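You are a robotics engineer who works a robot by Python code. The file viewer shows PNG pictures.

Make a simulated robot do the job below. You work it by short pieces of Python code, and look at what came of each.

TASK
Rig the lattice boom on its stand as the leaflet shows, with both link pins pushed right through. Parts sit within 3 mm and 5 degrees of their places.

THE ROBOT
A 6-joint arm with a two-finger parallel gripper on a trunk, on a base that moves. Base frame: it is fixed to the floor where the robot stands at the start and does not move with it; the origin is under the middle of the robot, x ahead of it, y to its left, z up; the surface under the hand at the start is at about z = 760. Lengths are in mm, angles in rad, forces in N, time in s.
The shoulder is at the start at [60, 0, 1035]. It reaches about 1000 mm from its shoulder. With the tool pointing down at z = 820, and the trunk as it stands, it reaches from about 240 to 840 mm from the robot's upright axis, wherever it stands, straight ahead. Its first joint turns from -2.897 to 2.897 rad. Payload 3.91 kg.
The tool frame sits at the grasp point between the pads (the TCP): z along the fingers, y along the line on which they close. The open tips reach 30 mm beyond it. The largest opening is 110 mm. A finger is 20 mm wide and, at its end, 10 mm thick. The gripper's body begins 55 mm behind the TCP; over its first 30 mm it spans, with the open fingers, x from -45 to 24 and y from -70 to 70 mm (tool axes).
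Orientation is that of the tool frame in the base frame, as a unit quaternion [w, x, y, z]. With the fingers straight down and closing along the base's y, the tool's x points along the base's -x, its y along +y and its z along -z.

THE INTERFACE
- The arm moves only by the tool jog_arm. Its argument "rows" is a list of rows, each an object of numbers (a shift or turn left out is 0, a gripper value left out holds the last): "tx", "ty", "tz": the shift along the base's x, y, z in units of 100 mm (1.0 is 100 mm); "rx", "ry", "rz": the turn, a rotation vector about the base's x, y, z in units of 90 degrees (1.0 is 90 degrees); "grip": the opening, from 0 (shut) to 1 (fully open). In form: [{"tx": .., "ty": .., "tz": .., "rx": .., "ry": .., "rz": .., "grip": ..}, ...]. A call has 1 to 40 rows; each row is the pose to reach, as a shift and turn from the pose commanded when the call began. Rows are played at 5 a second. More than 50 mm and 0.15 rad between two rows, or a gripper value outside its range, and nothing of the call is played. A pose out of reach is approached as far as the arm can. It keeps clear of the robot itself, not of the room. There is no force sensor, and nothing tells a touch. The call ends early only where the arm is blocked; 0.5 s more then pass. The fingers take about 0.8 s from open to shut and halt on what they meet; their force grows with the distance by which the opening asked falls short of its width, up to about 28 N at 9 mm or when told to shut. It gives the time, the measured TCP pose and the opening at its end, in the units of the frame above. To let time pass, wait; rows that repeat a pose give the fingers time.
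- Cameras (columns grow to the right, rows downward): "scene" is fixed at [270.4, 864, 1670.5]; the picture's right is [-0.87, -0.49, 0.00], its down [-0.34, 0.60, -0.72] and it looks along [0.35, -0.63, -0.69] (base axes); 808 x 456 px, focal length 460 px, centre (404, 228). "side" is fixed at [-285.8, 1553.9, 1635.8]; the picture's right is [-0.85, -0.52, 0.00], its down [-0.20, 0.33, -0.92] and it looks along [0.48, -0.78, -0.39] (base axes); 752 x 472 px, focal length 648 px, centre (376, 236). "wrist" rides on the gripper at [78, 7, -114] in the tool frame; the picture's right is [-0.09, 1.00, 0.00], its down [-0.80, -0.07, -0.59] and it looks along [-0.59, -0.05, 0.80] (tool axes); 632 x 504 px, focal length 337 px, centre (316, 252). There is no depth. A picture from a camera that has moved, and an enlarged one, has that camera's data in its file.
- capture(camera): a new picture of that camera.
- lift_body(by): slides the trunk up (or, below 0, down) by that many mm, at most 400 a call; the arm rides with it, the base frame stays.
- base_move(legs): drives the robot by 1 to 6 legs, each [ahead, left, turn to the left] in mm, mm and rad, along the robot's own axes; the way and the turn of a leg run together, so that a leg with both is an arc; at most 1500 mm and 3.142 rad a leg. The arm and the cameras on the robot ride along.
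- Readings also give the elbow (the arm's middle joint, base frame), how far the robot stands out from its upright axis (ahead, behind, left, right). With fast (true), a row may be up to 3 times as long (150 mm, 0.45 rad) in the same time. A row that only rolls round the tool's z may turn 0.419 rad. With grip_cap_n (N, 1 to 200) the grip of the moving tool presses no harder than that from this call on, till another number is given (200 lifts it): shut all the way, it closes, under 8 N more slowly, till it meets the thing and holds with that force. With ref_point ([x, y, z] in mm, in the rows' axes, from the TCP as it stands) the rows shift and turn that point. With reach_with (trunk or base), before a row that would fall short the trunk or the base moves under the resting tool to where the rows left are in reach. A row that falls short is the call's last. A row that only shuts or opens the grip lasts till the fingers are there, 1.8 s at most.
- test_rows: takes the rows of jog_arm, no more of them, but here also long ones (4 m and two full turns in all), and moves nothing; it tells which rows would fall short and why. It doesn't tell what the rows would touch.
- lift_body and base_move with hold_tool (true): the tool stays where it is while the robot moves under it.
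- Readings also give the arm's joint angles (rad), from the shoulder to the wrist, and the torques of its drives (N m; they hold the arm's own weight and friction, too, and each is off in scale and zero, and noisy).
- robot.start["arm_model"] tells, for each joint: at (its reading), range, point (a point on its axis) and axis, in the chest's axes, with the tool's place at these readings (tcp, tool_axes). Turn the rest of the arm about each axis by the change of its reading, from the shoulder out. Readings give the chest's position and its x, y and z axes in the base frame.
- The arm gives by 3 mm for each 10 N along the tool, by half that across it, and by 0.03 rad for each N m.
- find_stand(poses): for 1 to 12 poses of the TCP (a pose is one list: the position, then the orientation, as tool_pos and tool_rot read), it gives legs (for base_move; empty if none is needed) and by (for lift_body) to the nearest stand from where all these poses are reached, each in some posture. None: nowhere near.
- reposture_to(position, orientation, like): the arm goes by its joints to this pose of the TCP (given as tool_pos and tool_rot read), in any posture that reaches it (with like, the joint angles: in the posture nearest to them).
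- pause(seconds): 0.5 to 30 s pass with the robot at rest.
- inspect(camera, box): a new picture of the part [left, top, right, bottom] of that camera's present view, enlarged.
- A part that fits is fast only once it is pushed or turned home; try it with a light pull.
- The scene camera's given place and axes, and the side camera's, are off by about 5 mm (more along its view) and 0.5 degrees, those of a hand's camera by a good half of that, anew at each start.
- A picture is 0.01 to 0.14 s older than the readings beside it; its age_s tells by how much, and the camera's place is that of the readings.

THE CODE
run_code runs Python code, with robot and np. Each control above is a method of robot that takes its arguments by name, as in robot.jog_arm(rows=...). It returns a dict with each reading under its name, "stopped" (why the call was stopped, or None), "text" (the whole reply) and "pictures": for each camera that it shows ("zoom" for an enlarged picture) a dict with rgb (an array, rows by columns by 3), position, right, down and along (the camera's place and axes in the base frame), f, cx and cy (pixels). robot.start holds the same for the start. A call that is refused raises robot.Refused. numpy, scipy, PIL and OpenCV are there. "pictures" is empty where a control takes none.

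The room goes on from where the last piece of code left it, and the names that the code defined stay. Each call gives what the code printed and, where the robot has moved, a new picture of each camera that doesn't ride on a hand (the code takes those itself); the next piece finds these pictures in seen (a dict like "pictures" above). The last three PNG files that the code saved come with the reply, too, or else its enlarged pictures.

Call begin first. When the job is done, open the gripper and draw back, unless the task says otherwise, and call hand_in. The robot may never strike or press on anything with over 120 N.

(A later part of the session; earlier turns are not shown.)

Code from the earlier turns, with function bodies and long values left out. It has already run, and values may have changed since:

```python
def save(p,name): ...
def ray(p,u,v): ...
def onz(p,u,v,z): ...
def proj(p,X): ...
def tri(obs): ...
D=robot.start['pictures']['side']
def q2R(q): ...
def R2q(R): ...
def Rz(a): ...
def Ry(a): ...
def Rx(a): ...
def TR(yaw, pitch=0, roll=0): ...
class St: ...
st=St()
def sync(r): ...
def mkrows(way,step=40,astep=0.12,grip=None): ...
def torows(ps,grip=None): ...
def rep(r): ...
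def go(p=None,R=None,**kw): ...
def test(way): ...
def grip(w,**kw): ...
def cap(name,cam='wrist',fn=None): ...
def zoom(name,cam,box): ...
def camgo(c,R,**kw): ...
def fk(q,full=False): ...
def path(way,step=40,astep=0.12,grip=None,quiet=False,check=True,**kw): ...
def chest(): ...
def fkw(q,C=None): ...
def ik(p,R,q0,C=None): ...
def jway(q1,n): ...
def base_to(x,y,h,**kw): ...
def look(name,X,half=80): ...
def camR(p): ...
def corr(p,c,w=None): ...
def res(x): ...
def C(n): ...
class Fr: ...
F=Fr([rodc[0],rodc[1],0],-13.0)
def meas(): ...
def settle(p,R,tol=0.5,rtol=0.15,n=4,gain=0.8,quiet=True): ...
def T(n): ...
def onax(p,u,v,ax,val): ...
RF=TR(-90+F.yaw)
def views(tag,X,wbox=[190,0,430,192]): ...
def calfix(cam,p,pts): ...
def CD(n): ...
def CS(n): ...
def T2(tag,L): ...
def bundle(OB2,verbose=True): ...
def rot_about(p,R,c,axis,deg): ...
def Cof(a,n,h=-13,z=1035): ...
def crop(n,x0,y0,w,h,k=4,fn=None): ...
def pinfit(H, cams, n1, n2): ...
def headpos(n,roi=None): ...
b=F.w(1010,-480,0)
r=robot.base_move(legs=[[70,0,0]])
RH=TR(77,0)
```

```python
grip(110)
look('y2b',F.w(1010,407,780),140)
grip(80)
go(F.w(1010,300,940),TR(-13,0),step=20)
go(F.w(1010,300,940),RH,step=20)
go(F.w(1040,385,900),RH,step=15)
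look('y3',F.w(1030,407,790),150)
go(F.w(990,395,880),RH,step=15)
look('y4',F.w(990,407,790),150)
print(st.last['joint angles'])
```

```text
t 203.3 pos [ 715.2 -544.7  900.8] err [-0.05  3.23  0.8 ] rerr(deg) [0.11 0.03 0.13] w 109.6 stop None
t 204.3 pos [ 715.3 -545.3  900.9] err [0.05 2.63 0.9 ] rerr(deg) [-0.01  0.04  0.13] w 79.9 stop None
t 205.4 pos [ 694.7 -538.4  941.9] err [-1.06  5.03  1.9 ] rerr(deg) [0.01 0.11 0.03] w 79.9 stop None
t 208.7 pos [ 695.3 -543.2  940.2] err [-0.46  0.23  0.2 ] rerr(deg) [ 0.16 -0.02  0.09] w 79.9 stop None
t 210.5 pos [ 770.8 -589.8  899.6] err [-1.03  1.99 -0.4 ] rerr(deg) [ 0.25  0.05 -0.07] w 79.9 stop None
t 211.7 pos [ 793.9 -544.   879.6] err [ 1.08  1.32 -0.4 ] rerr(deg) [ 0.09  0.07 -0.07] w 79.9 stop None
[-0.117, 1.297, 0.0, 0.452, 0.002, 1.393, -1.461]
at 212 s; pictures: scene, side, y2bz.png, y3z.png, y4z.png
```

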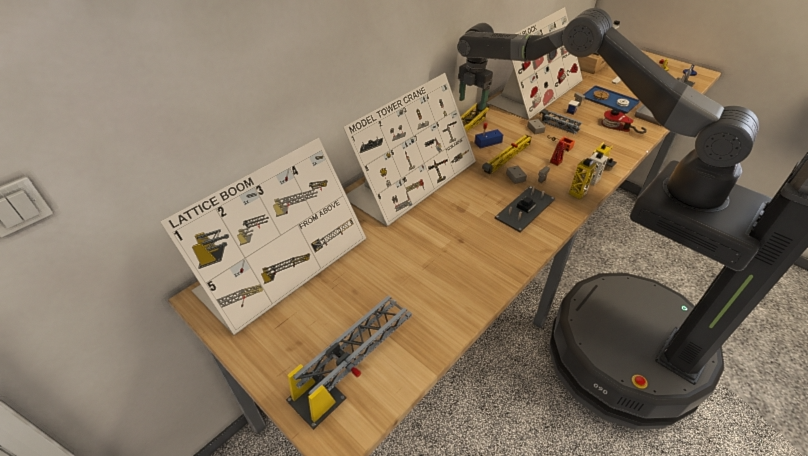

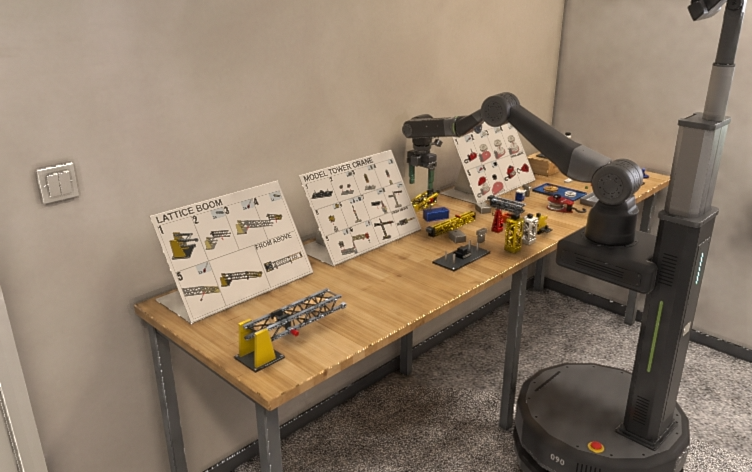

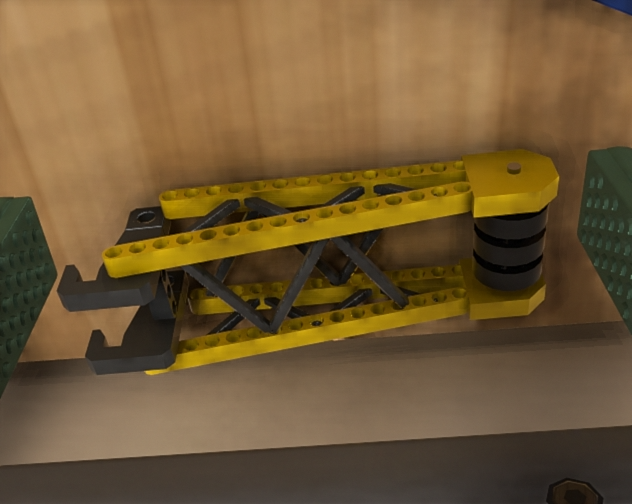

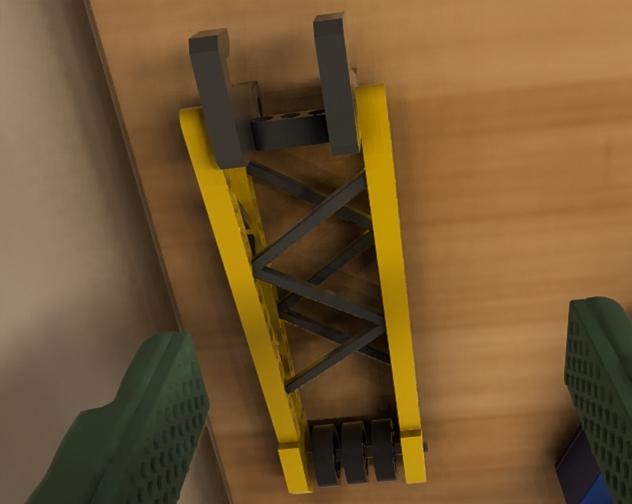

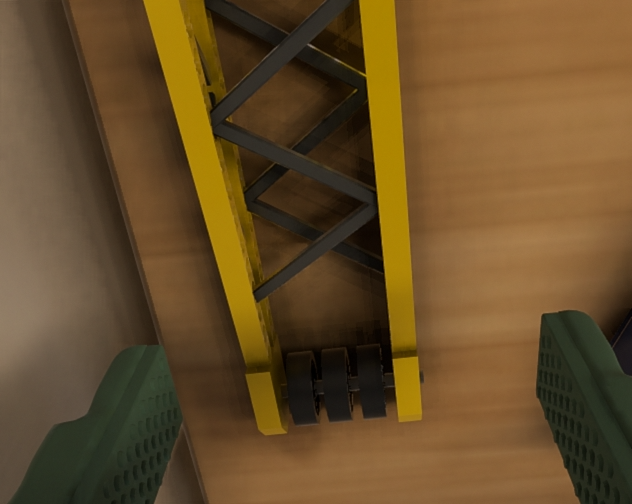

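```python
X,e=tri([(C('y2bz'),475,196),(C('y3z'),423,430),(C('y4z'),418,357),(C('y1z'),486,173)]);print('nose corner',F.loc(X),e);zn=X[2]
X,e=tri([(C('y2bz'),513,167),(C('y3z'),427,446),(C('y4z'),423,377),(C('y1z'),531,136)]);print('axle',F.loc(X),e)
nn=[F.on(C('y4z'),418,357,2,zn),F.on(C('y4z'),246,374,2,zn)];print(nn)
nn3=[F.on(C('y3z'),423,430,2,zn),F.on(C('y3z'),279,444,2,zn)];print(nn3)
rr=[F.on(C('y3z'),386,88,2,801),F.on(C('y3z'),180,114,2,801)];print(rr)
m1=(rr[0]+rr[1])/2;m2=(nn3[0]+nn3[1])/2;d=m2-m1;print(m1,m2,np.degrees(np.arctan2(d[1],-d[0])))
dw=F.M@d; yawH=np.degrees(np.arctan2(dw[0],-dw[1]));print(yawH)
Hf=Fr([*F.w(m1)[:2],0],yawH)
print(Hf.a,Hf.n)
for nm,(u,v,n) in dict(hookeye=(146,216,18.5),top1=(113,253,28),toplast=(462,187,28),bot1=(169,197,28),botlast=(452,168,28),axle=(513,167,31),nose_rb=(464,157,28),nose_fb=(530,150,28),nose_f=(558,175,28)).items():
    print(nm,Hf.on(C('y2bz'),u,v,1,n))
print('table edge',[F.on(C('y4z'),*uv,2,760) for uv in [(72,2),(207,502)]])
```

```text
nose corner [955.02 377.71 788.21] [array([-1. , -1.9]), array([-4.3,  5.2]), array([ 3. , -3.2]), array([-1.3, -1.1])]
axle [939.28 375.69 775.45] [array([ 0.8, -1.8]), array([-2.7,  1.1]), array([ 2.5, -1.4]), array([-0.5,  1.3])]
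[array([953.95, 378.71, 788.21]), array([953.  , 434.19, 788.21])]
[array([957.35, 375.92, 788.21]), array([956.05, 431.84, 788.21])]
[array([1079.78,  379.55,  801.  ]), array([1078.55,  435.6 ,  801.  ])]
[1079.16  407.57  801.  ] [956.7  403.88 788.21] -1.7283658677000782
168.7283658677001
[ 0.2   0.98 -0.  ] [-0.98  0.2   0.  ]
hookeye [  7.59  18.5  768.81]
top1 [  4.21  28.   803.16]
toplast [121.31  28.   786.05]
bot1 [ 19.11  28.   772.64]
botlast [119.86  28.   773.58]
axle [138.97  31.   781.82]
nose_rb [125.05  28.   767.23]
nose_fb [148.11  28.   767.33]
nose_f [153.36  28.   784.95]
table edge [array([1055.89,  466.15,  760.  ]), array([877.39, 468.12, 760.  ])]
at 212 s; pictures: none, as the robot has not moved
```

```python
RH=TR(yawH-90)
grip(76)
go(Hf.w(70.7,0,870),RH,step=8)
go(Hf.w(70.7,0,835),RH,step=6)
cap('y5')
zoom('y5z','wrist',[170,0,470,240])
print(st.last['joint angles'],st.last['joint torques'])
```

```text
t 212.3 pos [ 793.7 -544.   879.8] err [ 0.88  1.32 -0.2 ] rerr(deg) [ 0.18  0.14 -0.07] w 76.0 stop None
t 213.4 pos [ 799.2 -565.2  868.1] err [ 0.36  0.48 -1.9 ] rerr(deg) [ 0.12  0.4  -0.17] w 76.0 stop None
t 215.1 pos [ 800.1 -566.1  835.8] err [ 1.26 -0.42  0.8 ] rerr(deg) [ 0.18  0.15 -0.01] w 76.0 stop None
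[-0.089, 1.395, 0.0, 0.368, 0.002, 1.382, -1.52] [1.16, -34.38, -1.11, -8.27, -0.71, -0.02, -0.06]
at 215 s; pictures: scene, side, y5.png, y5z.png
```

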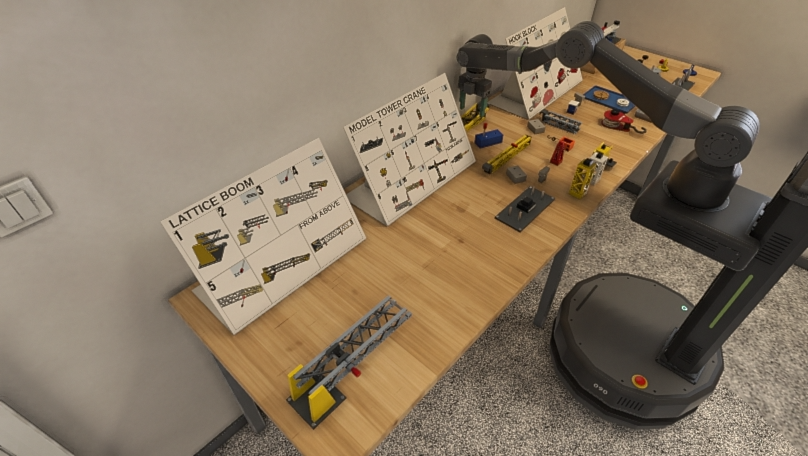

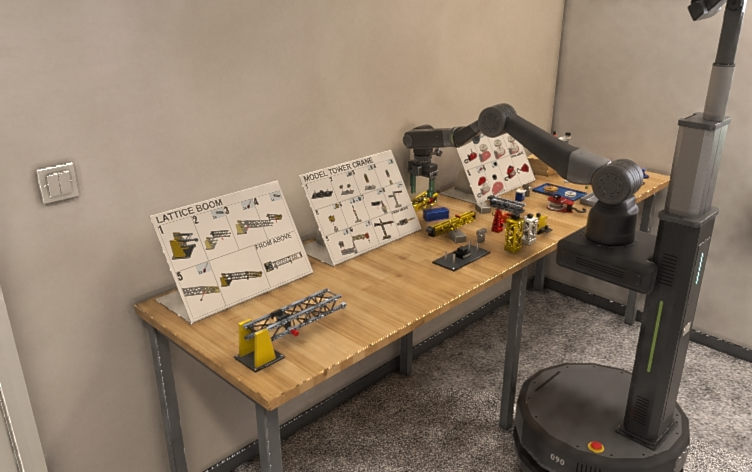

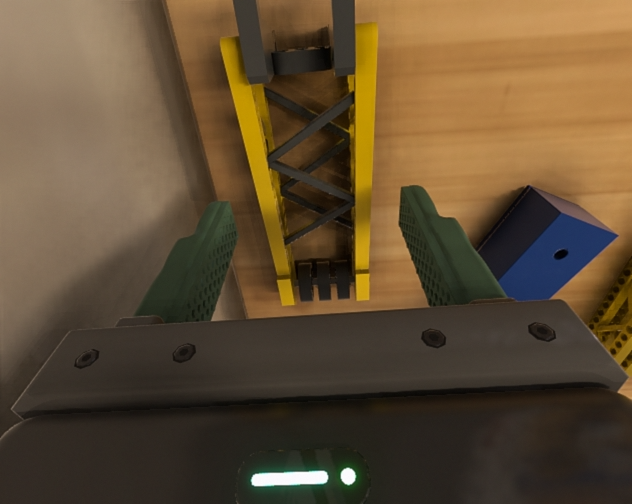

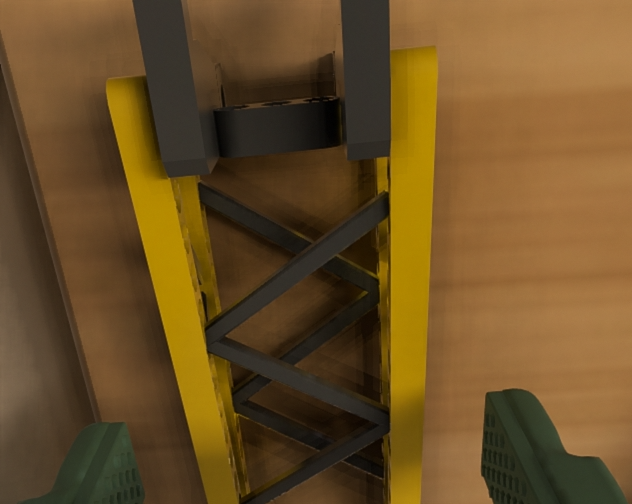

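```python
t=T('y5z');zt=835.3
r1=onax(t,106,86,2,zt-802);r2=onax(t,437,52,2,zt-802);print(r1,r2)
t=T('y5');n1=onax(t,276.5,280,2,zt-788);n2=onax(t,370,273,2,zt-788);print(n1,n2)
m1=(r1+r2)/2;m2=(n1+n2)/2;ang=np.degrees(np.arctan2(m1[1]-m2[1],m1[0]-m2[0]));y0=m2[1]+(m1[1]-m2[1])*(0-m2[0])/(m1[0]-m2[0]);print(ang,y0)
```

```text
[ 69.77 -28.05  33.3 ] [69.59 27.83 33.3 ]
[-55.56 -28.94  47.3 ] [-55.38  27.84  47.3 ]
0.20219840844449752 -0.3577002513473877
at 215 s; pictures: none, as the robot has not moved
```

```python
go(st.p+[0,0,-40.5]+0.8*Hf.a,step=6)
print(st.last['joint torques'])
grip(62);grip(0)
cap('y6')
go(st.p+[0,0,25]+6*Hf.n,step=5)
r=robot.pause(seconds=2)
cap('y7')
c=proj(D,st.p);zoom('a','side',[c[0]-62,c[1]-45,c[0]+63,c[1]+33])
```

```text
t 217.0 pos [ 797.5 -564.4  793.7] err [-1.49  0.5  -0.8 ] rerr(deg) [ 0.1   0.23 -0.17] w 76.0 stop None
[0.02, -33.73, -1.14, -8.55, -0.71, 0.0, 0.04]
t 217.7 pos [ 799.7 -565.3  794.2] err [ 0.71 -0.4  -0.3 ] rerr(deg) [-0.31  0.19 -0.09] w 61.8 stop None
t 218.9 pos [ 799.5 -565.2  794.1] err [ 0.51 -0.3  -0.4 ] rerr(deg) [-0.16  0.02 -0.09] w 55.5 stop None
t 220.6 pos [ 792.2 -562.7  820.5] err [-0.91  1.03  1.  ] rerr(deg) [-0.16  0.02 -0.09] w 55.5 stop None
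at 223 s; pictures: scene, side, y6.png, y7.png, a.png
```

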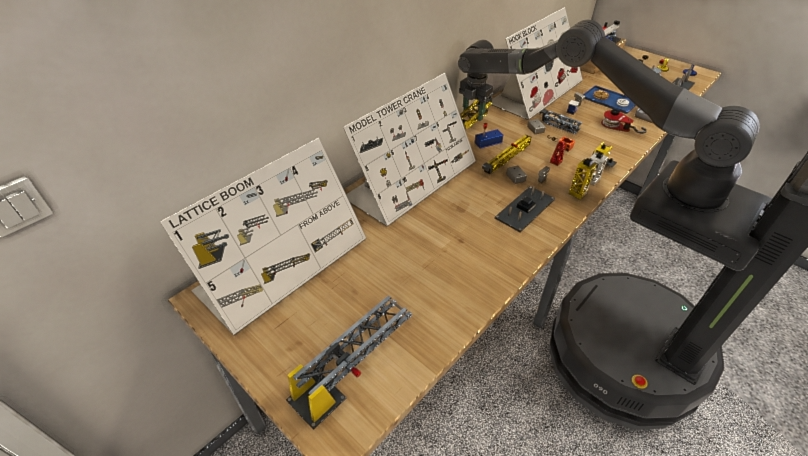

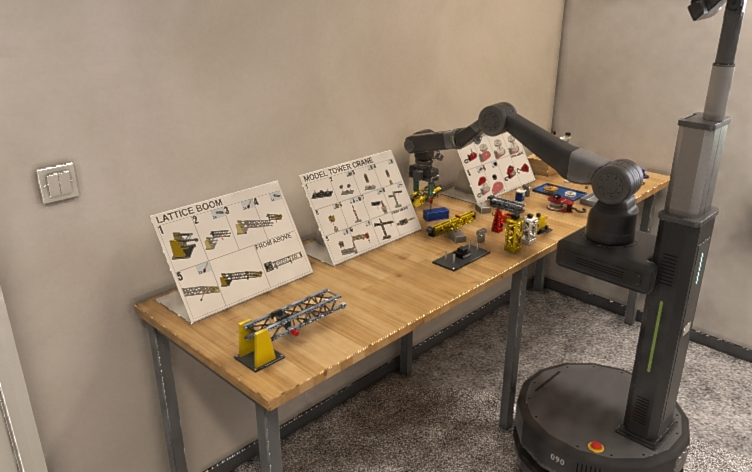

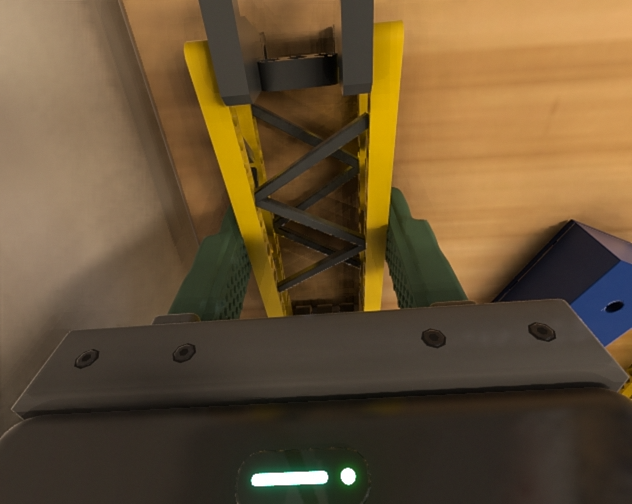

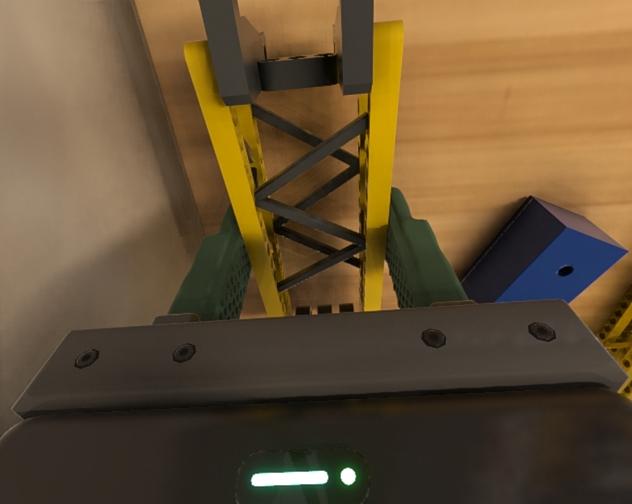

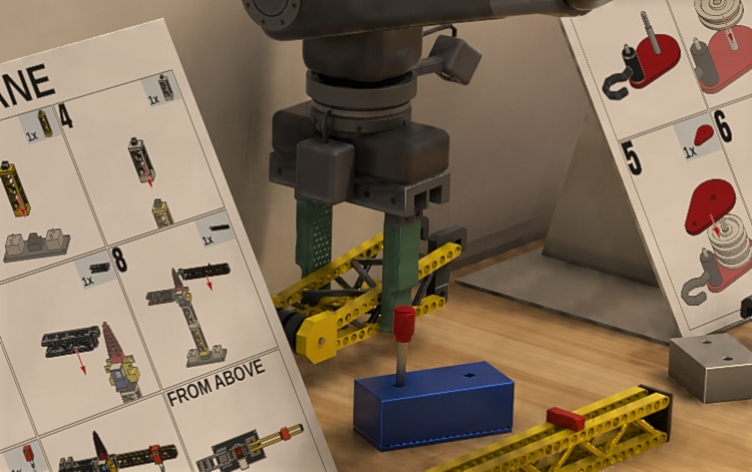

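```python
go(F.w(1008,385,950),RH,step=10)
go(F.w(1000,60,1020),RH,step=15)
cap('y8',fn='t.jpg')
go(None,TR(-13,0),astep=0.07)
go(None,TR(-103,0),astep=0.07)
cap('y9')
print(st.last['joint angles'])
```

```text
t 225.7 pos [ 779.6 -558.5  950.3] err [0.57 2.11 0.3 ] rerr(deg) [-0.16  0.02 -0.09] w 55.5 stop None
t 230.8 pos [ 463.8 -478.9 1022.3] err [-0.36  0.8   2.3 ] rerr(deg) [-0.16  0.02 -0.09] w 55.5 stop None
t 235.8 pos [ 464.2 -478.7 1019.8] err [ 0.04  1.   -0.2 ] rerr(deg) [0.14 0.21 0.14] w 55.5 stop None
t 240.8 pos [ 464.5 -479.5 1020.9] err [0.34 0.2  0.9 ] rerr(deg) [-0.12  0.34  0.09] w 55.5 stop None
[-0.178, 0.408, 0.0, 1.691, -0.003, 1.045, 1.738]
at 241 s; pictures: scene, side, y9.png
```

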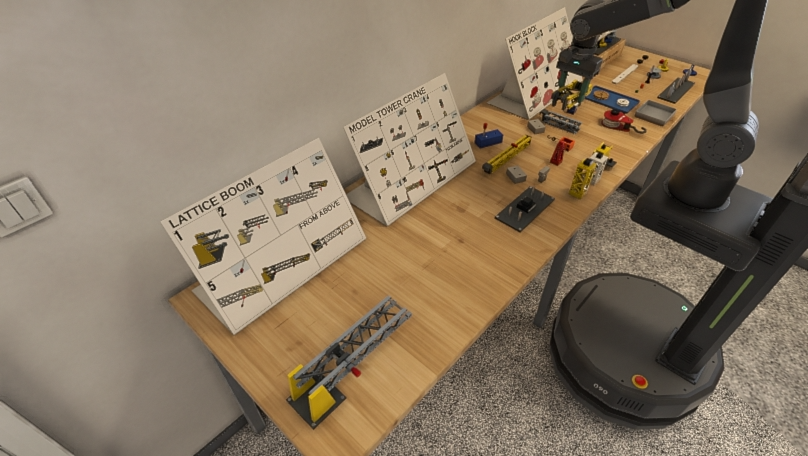

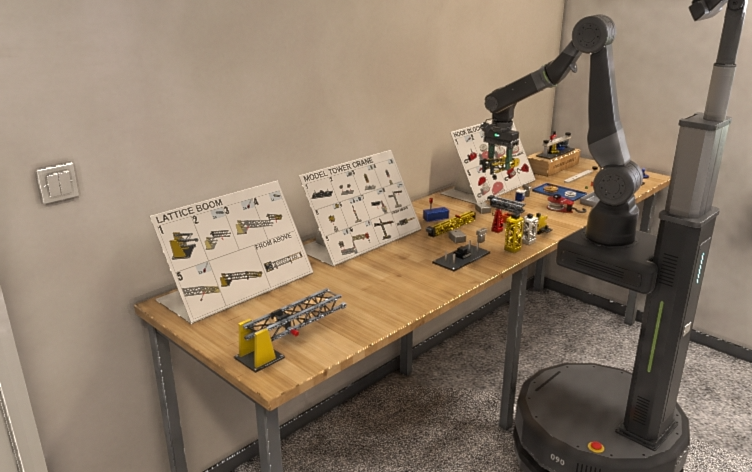

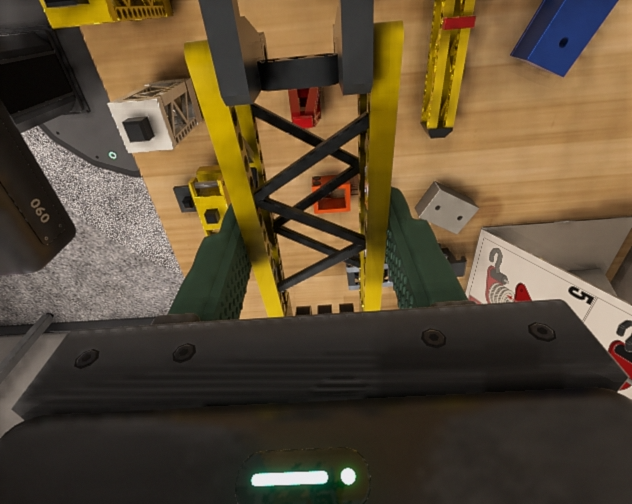

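```python
t=T('y9');print(onax(t,184,46,2,-7.5),onax(t,403,26,2,-7.5))
r=robot.base_move(legs=[[-110,0,0]]);sync(r)
b=F.w(580,-525,0)
r=base_to(b[0],b[1],-0.227)
go(F.w(400,0,960),RF,step=15)
go(F.w(176+80,0.5,900),RF,step=10)
views('n1',F.w(215,0,860),[160,0,440,224])
```

```text
[ 71.74 -27.67  -7.5 ] [71.05 27.8  -7.5 ]
t: 245.2
tool_pos: [452.0, -42.6, 1019.7]
tool_rot: [0.0, 0.777, 0.629, -0.001]
gripper_width: 55.5
joint angles: [-0.18, 0.407, 0.0, 1.689, -0.003, 1.047, 1.738]
joint torques: [1.24, -15.36, -1.12, -7.25, -0.62, -0.09, -0.06]
elbow: [169.2, 34.8, 1450.1]
trunk travel left (down, up): [-450.0, 90.0]
robot x, y, heading: [-11.6, 51.0, -0.224]
stands out: [533.0, 280.0, 280.0, 280.0]
chest position: [-13.1, 55.7, 1035.0]
chest axes: [[0.9751, -0.2217, -0.0008], [0.2217, 0.9751, -0.0003], [0.0008, 0.0001, 1.0]]
t 248.3 pos [539.3 117.7 960.4] err [-1.37 -0.72  0.4 ] rerr(deg) [-0.23  0.11 -0.07] w 55.5 stop None
t 252.5 pos [573.7 258.9 900.8] err [0.15 0.29 0.8 ] rerr(deg) [-0.16  0.02 -0.07] w 55.5 stop None
at 253 s; pictures: scene, side, n1d.png, n1s.png, n1w.png
```

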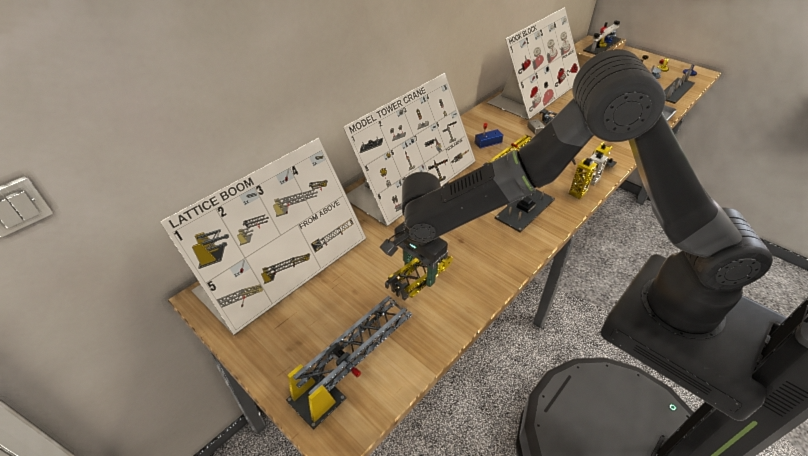

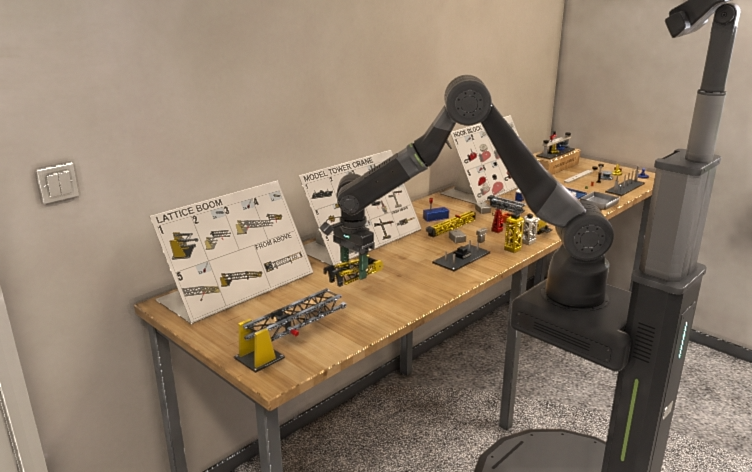

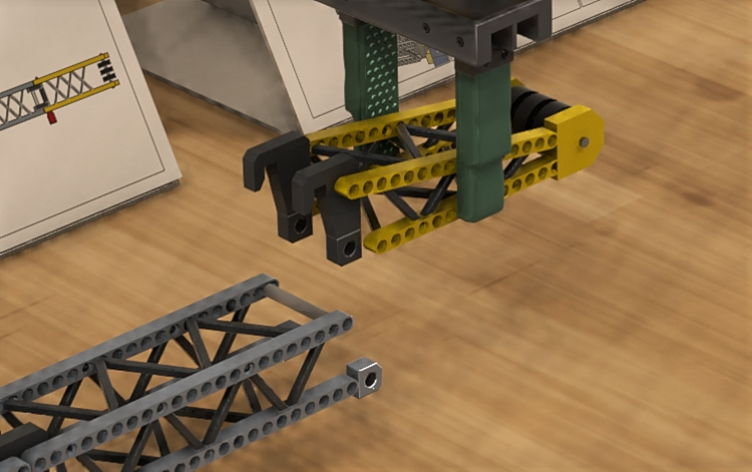

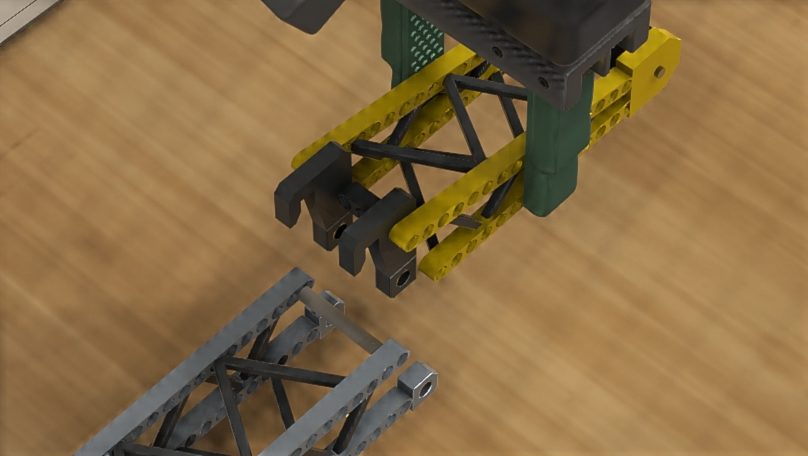

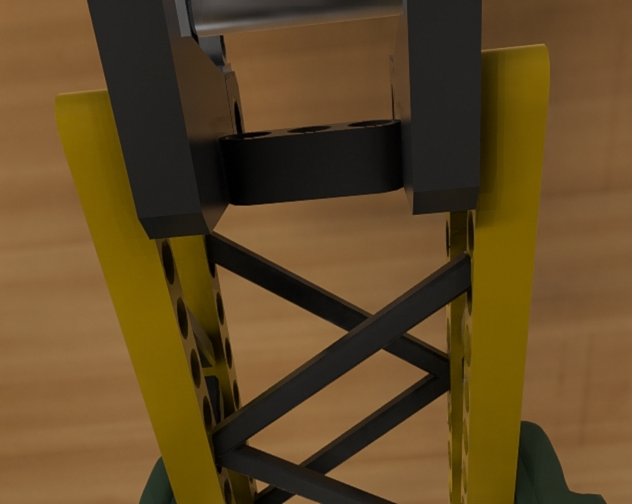

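```python
T2('n1',[('sec eye',(371,379),(427,388)),('sec top',(348,322),(402,361)),('hookeye',(349,248),(404,279)),('top rear',(354,189),(412,240)),('bot rear',(381,246),(439,274)),('axle',(585,143),(661,72))])
print(F.loc(st.p))
```

```text
sec eye [192.68 -27.59 811.77] [array([0.3, 0.1]), array([-0.1,  0.1])]
sec top [177.93 -29.46 846.06] [array([-1.1,  0.3]), array([ 1.5, -0.2])]
hookeye [190.05 -18.98 873.41] [array([-0. ,  0.1]), array([0.2, 0.1])]
top rear [187.11 -26.14 904.97] [array([-0.8,  0.3]), array([ 1.2, -0.1])]
bot rear [200.77 -26.91 873.05] [array([-1.1,  0.3]), array([ 1.5, -0.2])]
axle [326.02 -28.56 878.76] [array([-0.5,  0.3]), array([ 0.6, -0.1])]
[256.    0.5 900. ]
at 253 s; pictures: none, as the robot has not moved
```

```python
p1,R1=rot_about(st.p,st.R,F.w(175,0,905),F.n,-2.5)
go(p1+1.3*F.a-1.0*F.n,R1,step=2,astep=0.015)
go(st.p+[0,0,-32],step=4)
views('n2',F.w(205,0,850),[170,0,420,150])
```

```text
t 253.4 pos [574.2 257.8 903.8] err [1.95 0.36 0.26] rerr(deg) [-0.16  0.3  -0.17] w 55.5 stop None
t 255.3 pos [573.2 255.6 871.2] err [ 0.95 -1.84 -0.34] rerr(deg) [-0.16  0.3  -0.17] w 55.5 stop None
at 255 s; pictures: scene, side, n2d.png, n2s.png, n2w.png
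```

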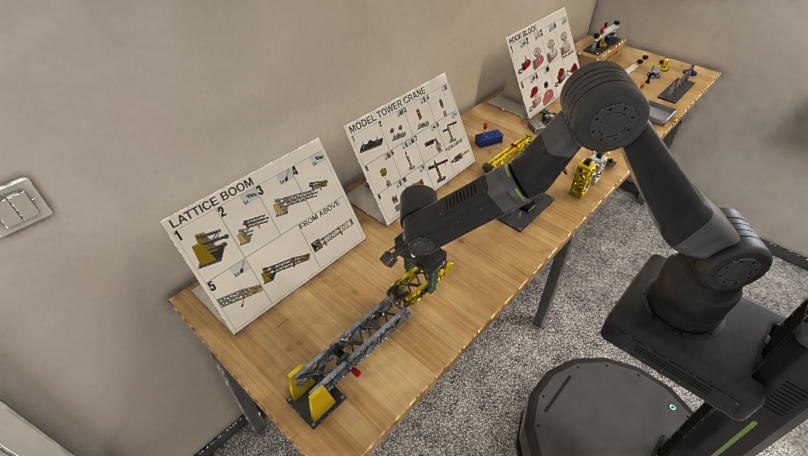

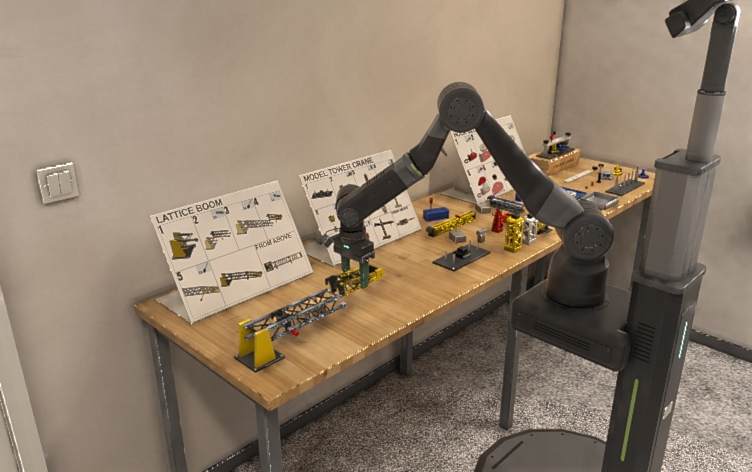

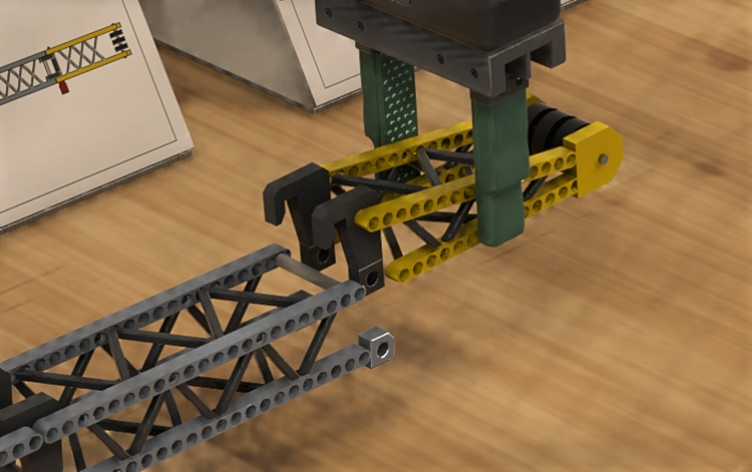

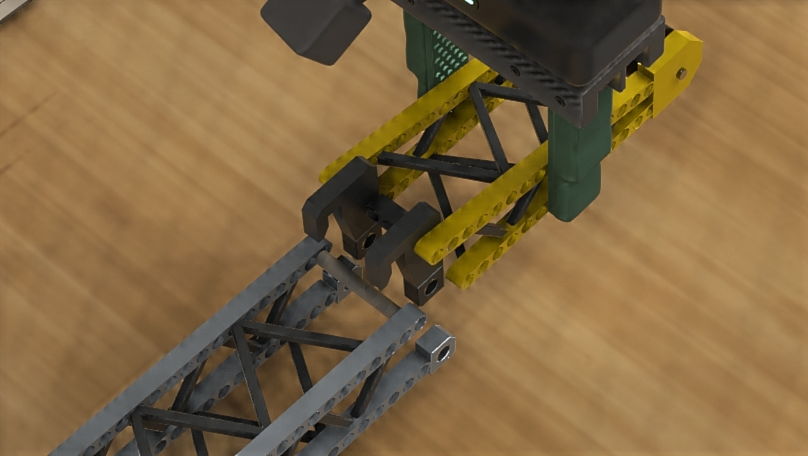

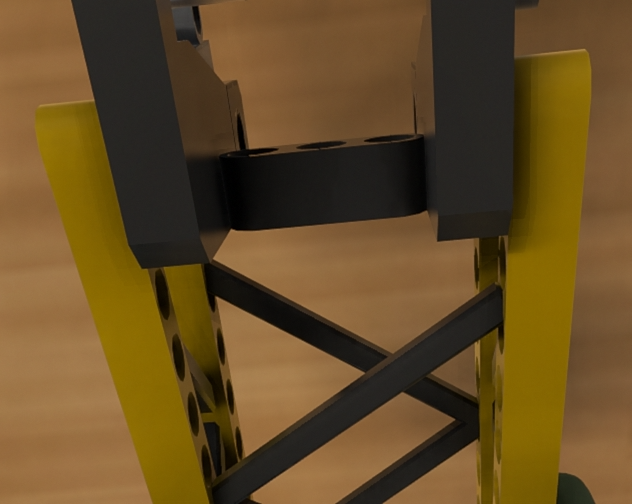

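```python
T2('n2',[('sec eye',(383,349),(445,352)),('sec top',(360,293),(421,325)),('hookeye',(373,279),(432,287)),('top rear',(376,222),(439,253)),('bot rear',(405,274),(466,281)),('axle',(604,159),(683,73))])
t=T('n2w')
print('head',onax(t,36,110,2,-7.5),onax(t,591,56,2,-7.5))
print('sec far corner',onax(t,539,4,2,-7.5+28),'rod edge',onax(t,190,6,2,-7.5+31))
```

```text
sec eye [192.77 -27.5  811.66] [array([0.3, 0.1]), array([-0.2,  0.1])]
sec top [178.44 -29.18 845.27] [array([-0.6,  0.2]), array([ 0.9, -0.1])]
hookeye [195.55 -18.99 841.69] [array([-0.5,  0.2]), array([ 0.7, -0. ])]
top rear [190.97 -26.88 873.8 ] [array([-0.9,  0.3]), array([ 1.2, -0.1])]
bot rear [205.69 -27.58 843.19] [array([-1.9,  0.5]), array([ 2.4, -0.4])]
axle [329.65 -29.36 854.69] [array([-0.2,  0.2]), array([0.4, 0. ])]
head [ 72.27 -27.44  -7.5 ] [71.84 27.94 -7.5 ]
sec far corner [76.09 27.44 20.5 ] rod edge [ 79.7  -15.22  23.5 ]
at 255 s; pictures: none, as the robot has not moved
```

```python
go(st.p-2.0*F.a-0.4*F.n+[0,0,-15],step=2.5)
views('n3',F.w(205,0,850),[170,0,420,150])
```

```text
t 257.0 pos [572.6 259.5 856.5] err [ 0.29  0.03 -0.04] rerr(deg) [-0.16  0.3  -0.17] w 55.5 stop None
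at 257 s; pictures: scene, side, n3d.png, n3s.png, n3w.png
```

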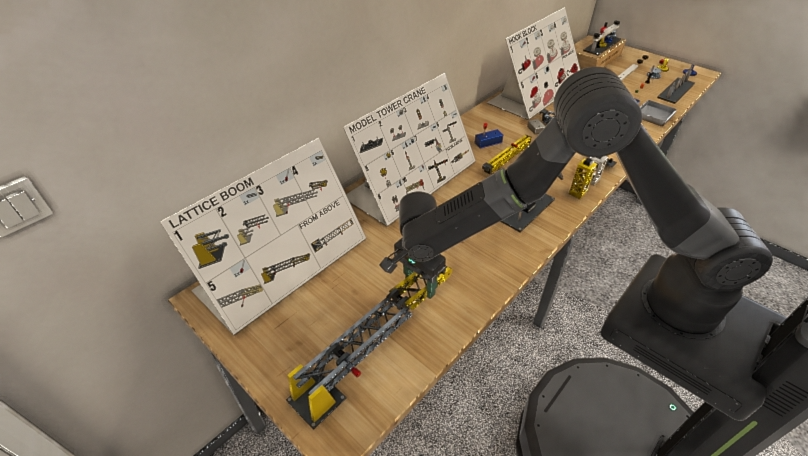

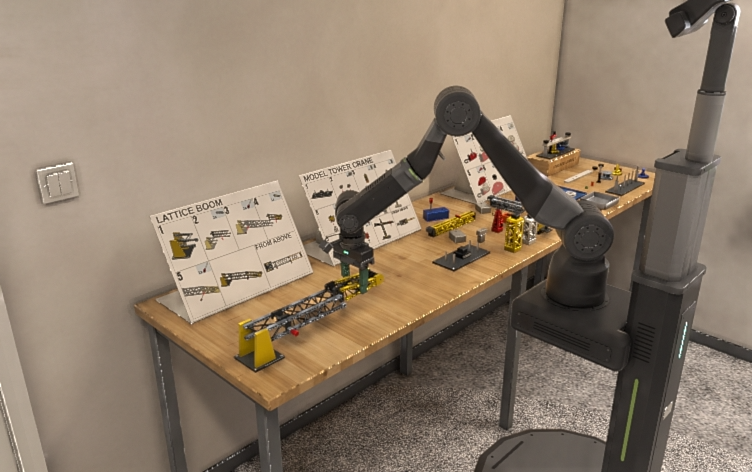

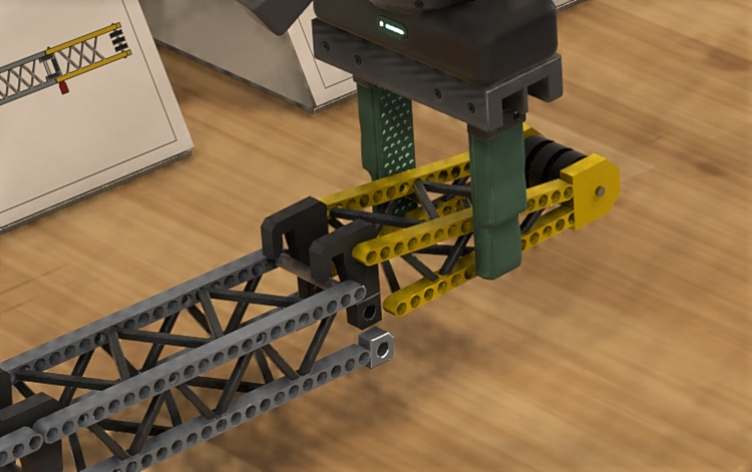

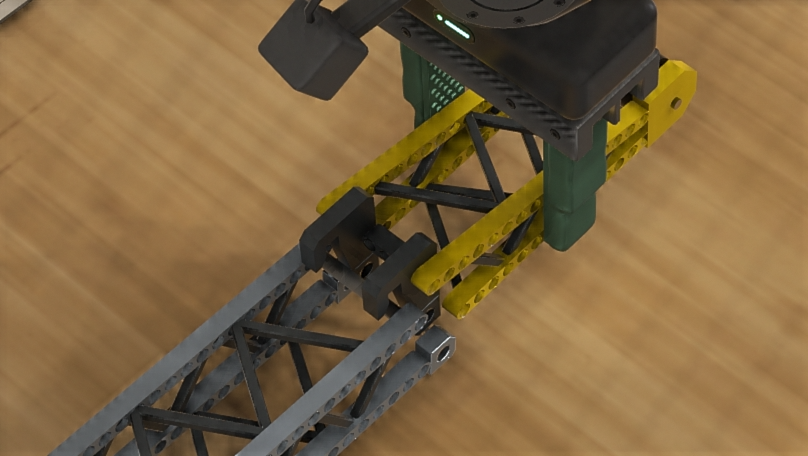

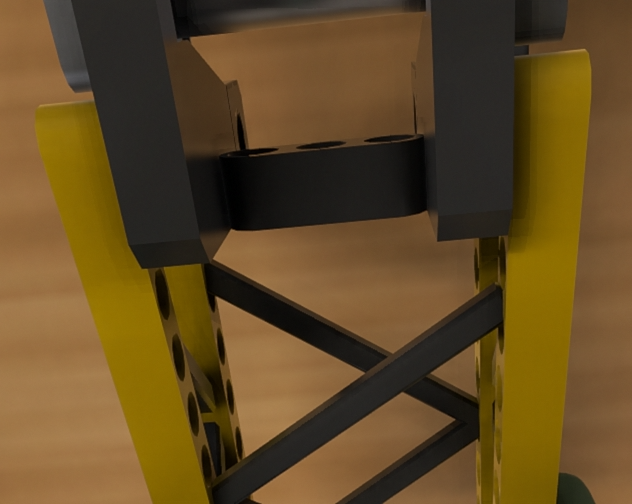

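```python
t=T('n3w');print([onax(t,*uv,2,-7.5+14+0.5) for uv in [(568,2),(43,2)]])
print(st.last['joint torques'])
go(st.p+0.4*F.a+[0,0,-9],step=1.5)
print(st.last['joint torques'])
views('n4',F.w(205,0,850),[170,0,420,150])
```

```text
[array([76.14, 28.31,  7.  ]), array([ 81.17, -28.31,   7.  ])]
[0.94, -26.09, -1.32, -6.05, -0.6, -0.1, 0.0]
t 258.8 pos [573.1 257.3 848.5] err [ 0.88 -1.78  0.96] rerr(deg) [-0.16  0.3  -0.17] w 55.5 stop None
[0.4, -25.82, -0.78, -5.8, -0.64, -0.09, 0.01]
at 259 s; pictures: scene, side, n4d.png, n4s.png, n4w.png
```

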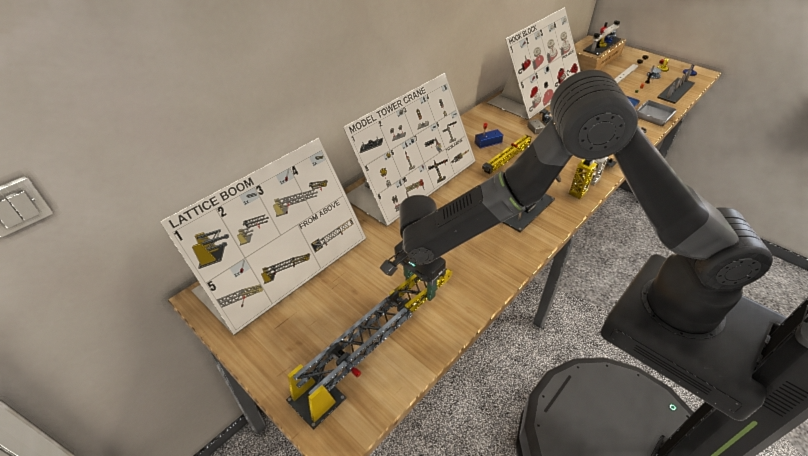

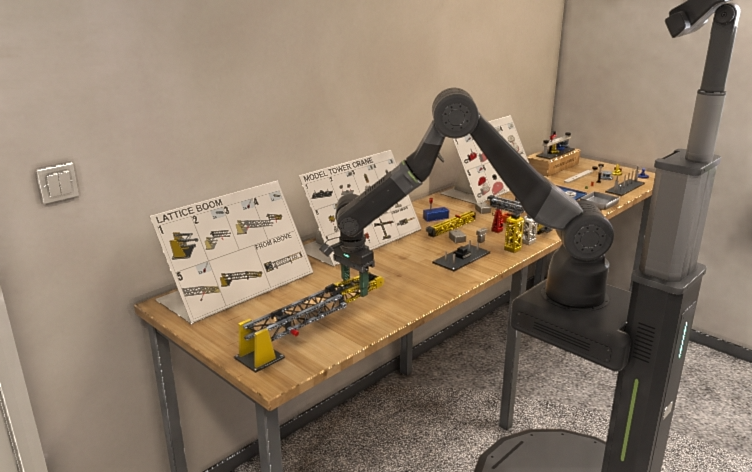

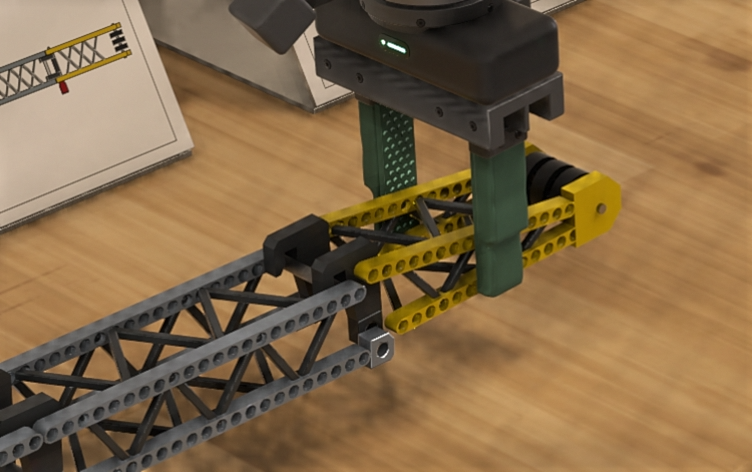

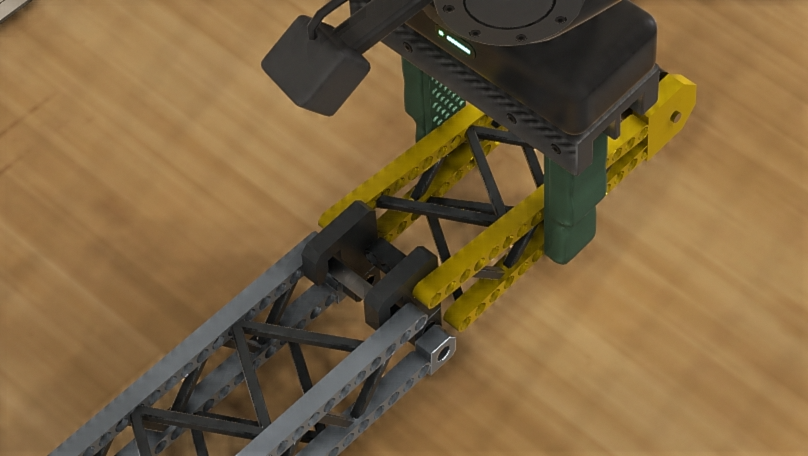

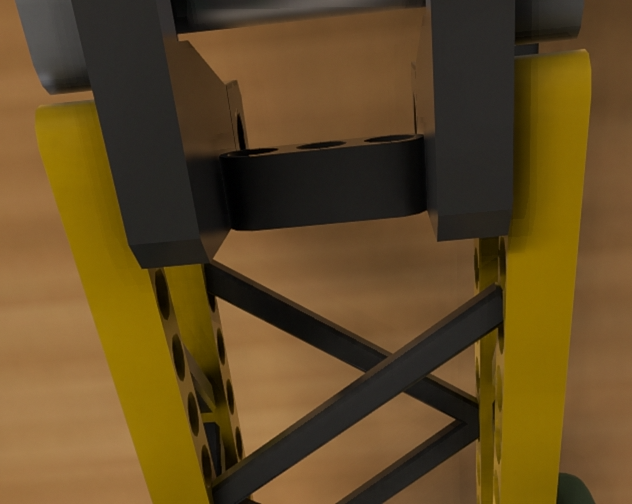

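```python
T2('n4',[('sec top',(360,293),(421,325)),('top rear',(373,274),(436,298))])
go(st.p-0.2*F.a-0.2*F.n+[0,0,-6.3],step=1.2)
print(st.last['joint torques'])
views('n5',F.w(205,0,850),[170,0,420,150])
```

```text
sec top [178.44 -29.18 845.27] [array([-0.6,  0.2]), array([ 0.9, -0.1])]
top rear [188.19 -27.43 850.07] [array([-0.1,  0.2]), array([0.3, 0. ])]
t 260.2 pos [572.5 258.  842.6] err [ 0.43 -1.32  1.36] rerr(deg) [ 0.16  0.27 -0.01] w 55.5 stop None
[-0.68, -25.49, -0.76, -5.83, -0.06, -0.39, 0.03]
at 260 s; pictures: scene, side, n5d.png, n5s.png, n5w.png
```

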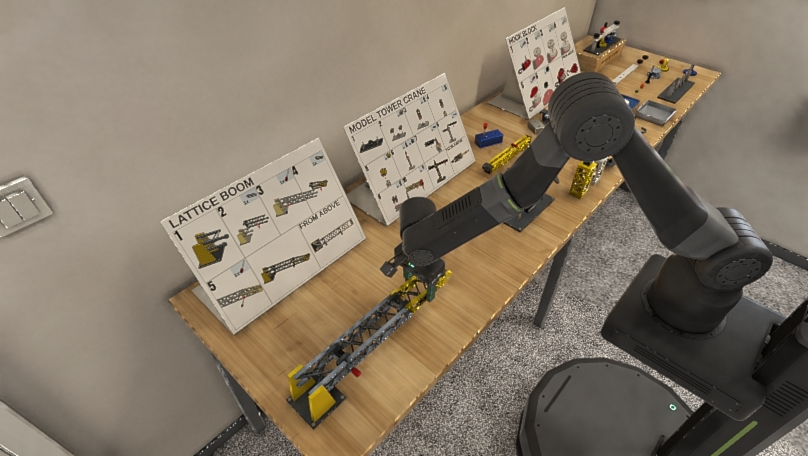

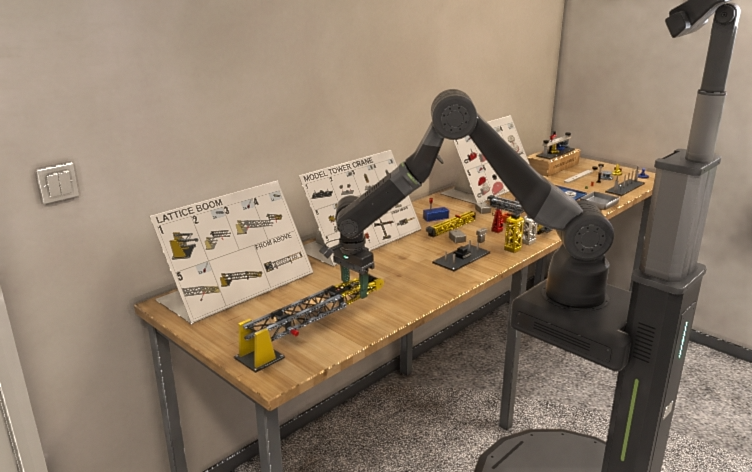

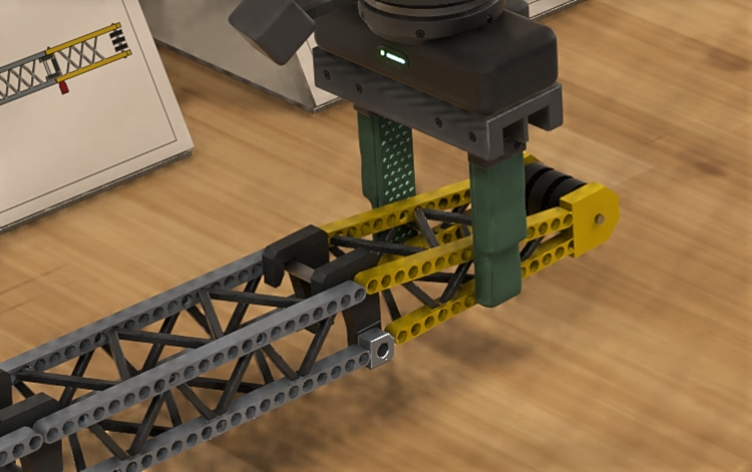

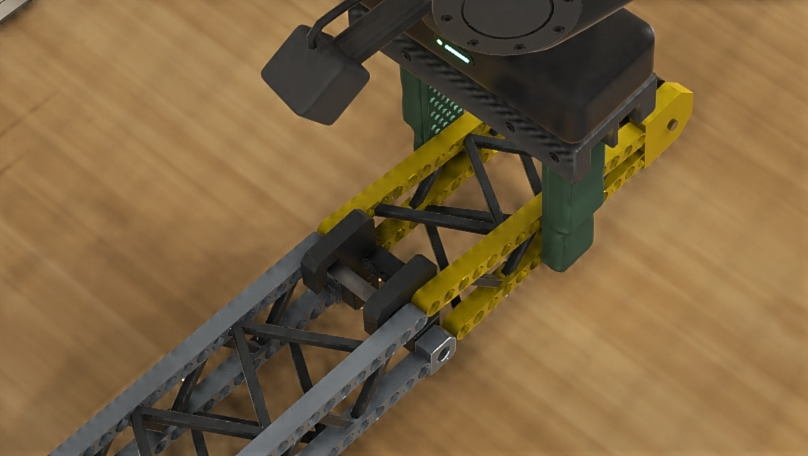

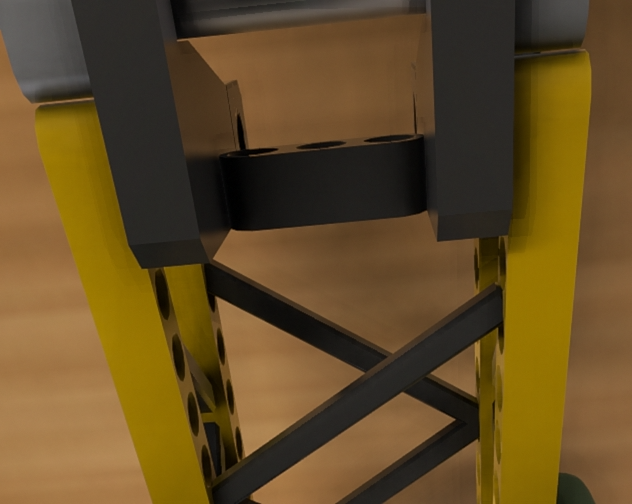

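```python
T2('n5',[('top rear',(372,286),(434,307)),('axle',(600,219),(674,125))])
p1,R1=rot_about(st.p,st.R,F.w(175.5,0,845),F.n,2.3)
go(p1+0.5*F.a,R1,step=1,astep=0.01)
print(st.last['joint torques'])
grip(58);grip(66);grip(80)
views('n6',F.w(205,0,850),[170,0,420,150])
```

```text
top rear [188.04 -26.63 844.01] [array([-0.2,  0.2]), array([0.4, 0. ])]
axle [327.18 -29.01 825.08] [array([-0.2,  0.2]), array([0.3, 0. ])]
t 261.5 pos [573.  257.7 839.6] err [ 0.99 -1.35  1.58] rerr(deg) [0.05 0.13 0.18] w 55.5 stop None
[0.65, -25.22, -0.95, -5.7, -0.3, -0.24, 0.05]
t 262.5 pos [572.5 257.9 839.3] err [ 0.49 -1.15  1.28] rerr(deg) [0.05 0.13 0.18] w 58.2 stop None
t 263.3 pos [572.6 257.9 839.3] err [ 0.59 -1.15  1.28] rerr(deg) [-0.02  0.22  0.18] w 66.1 stop None
t 264.3 pos [572.8 258.  839.3] err [ 0.79 -1.05  1.28] rerr(deg) [-0.09  0.31  0.18] w 80.7 stop None
at 264 s; pictures: scene, side, n6d.png, n6s.png, n6w.png
```

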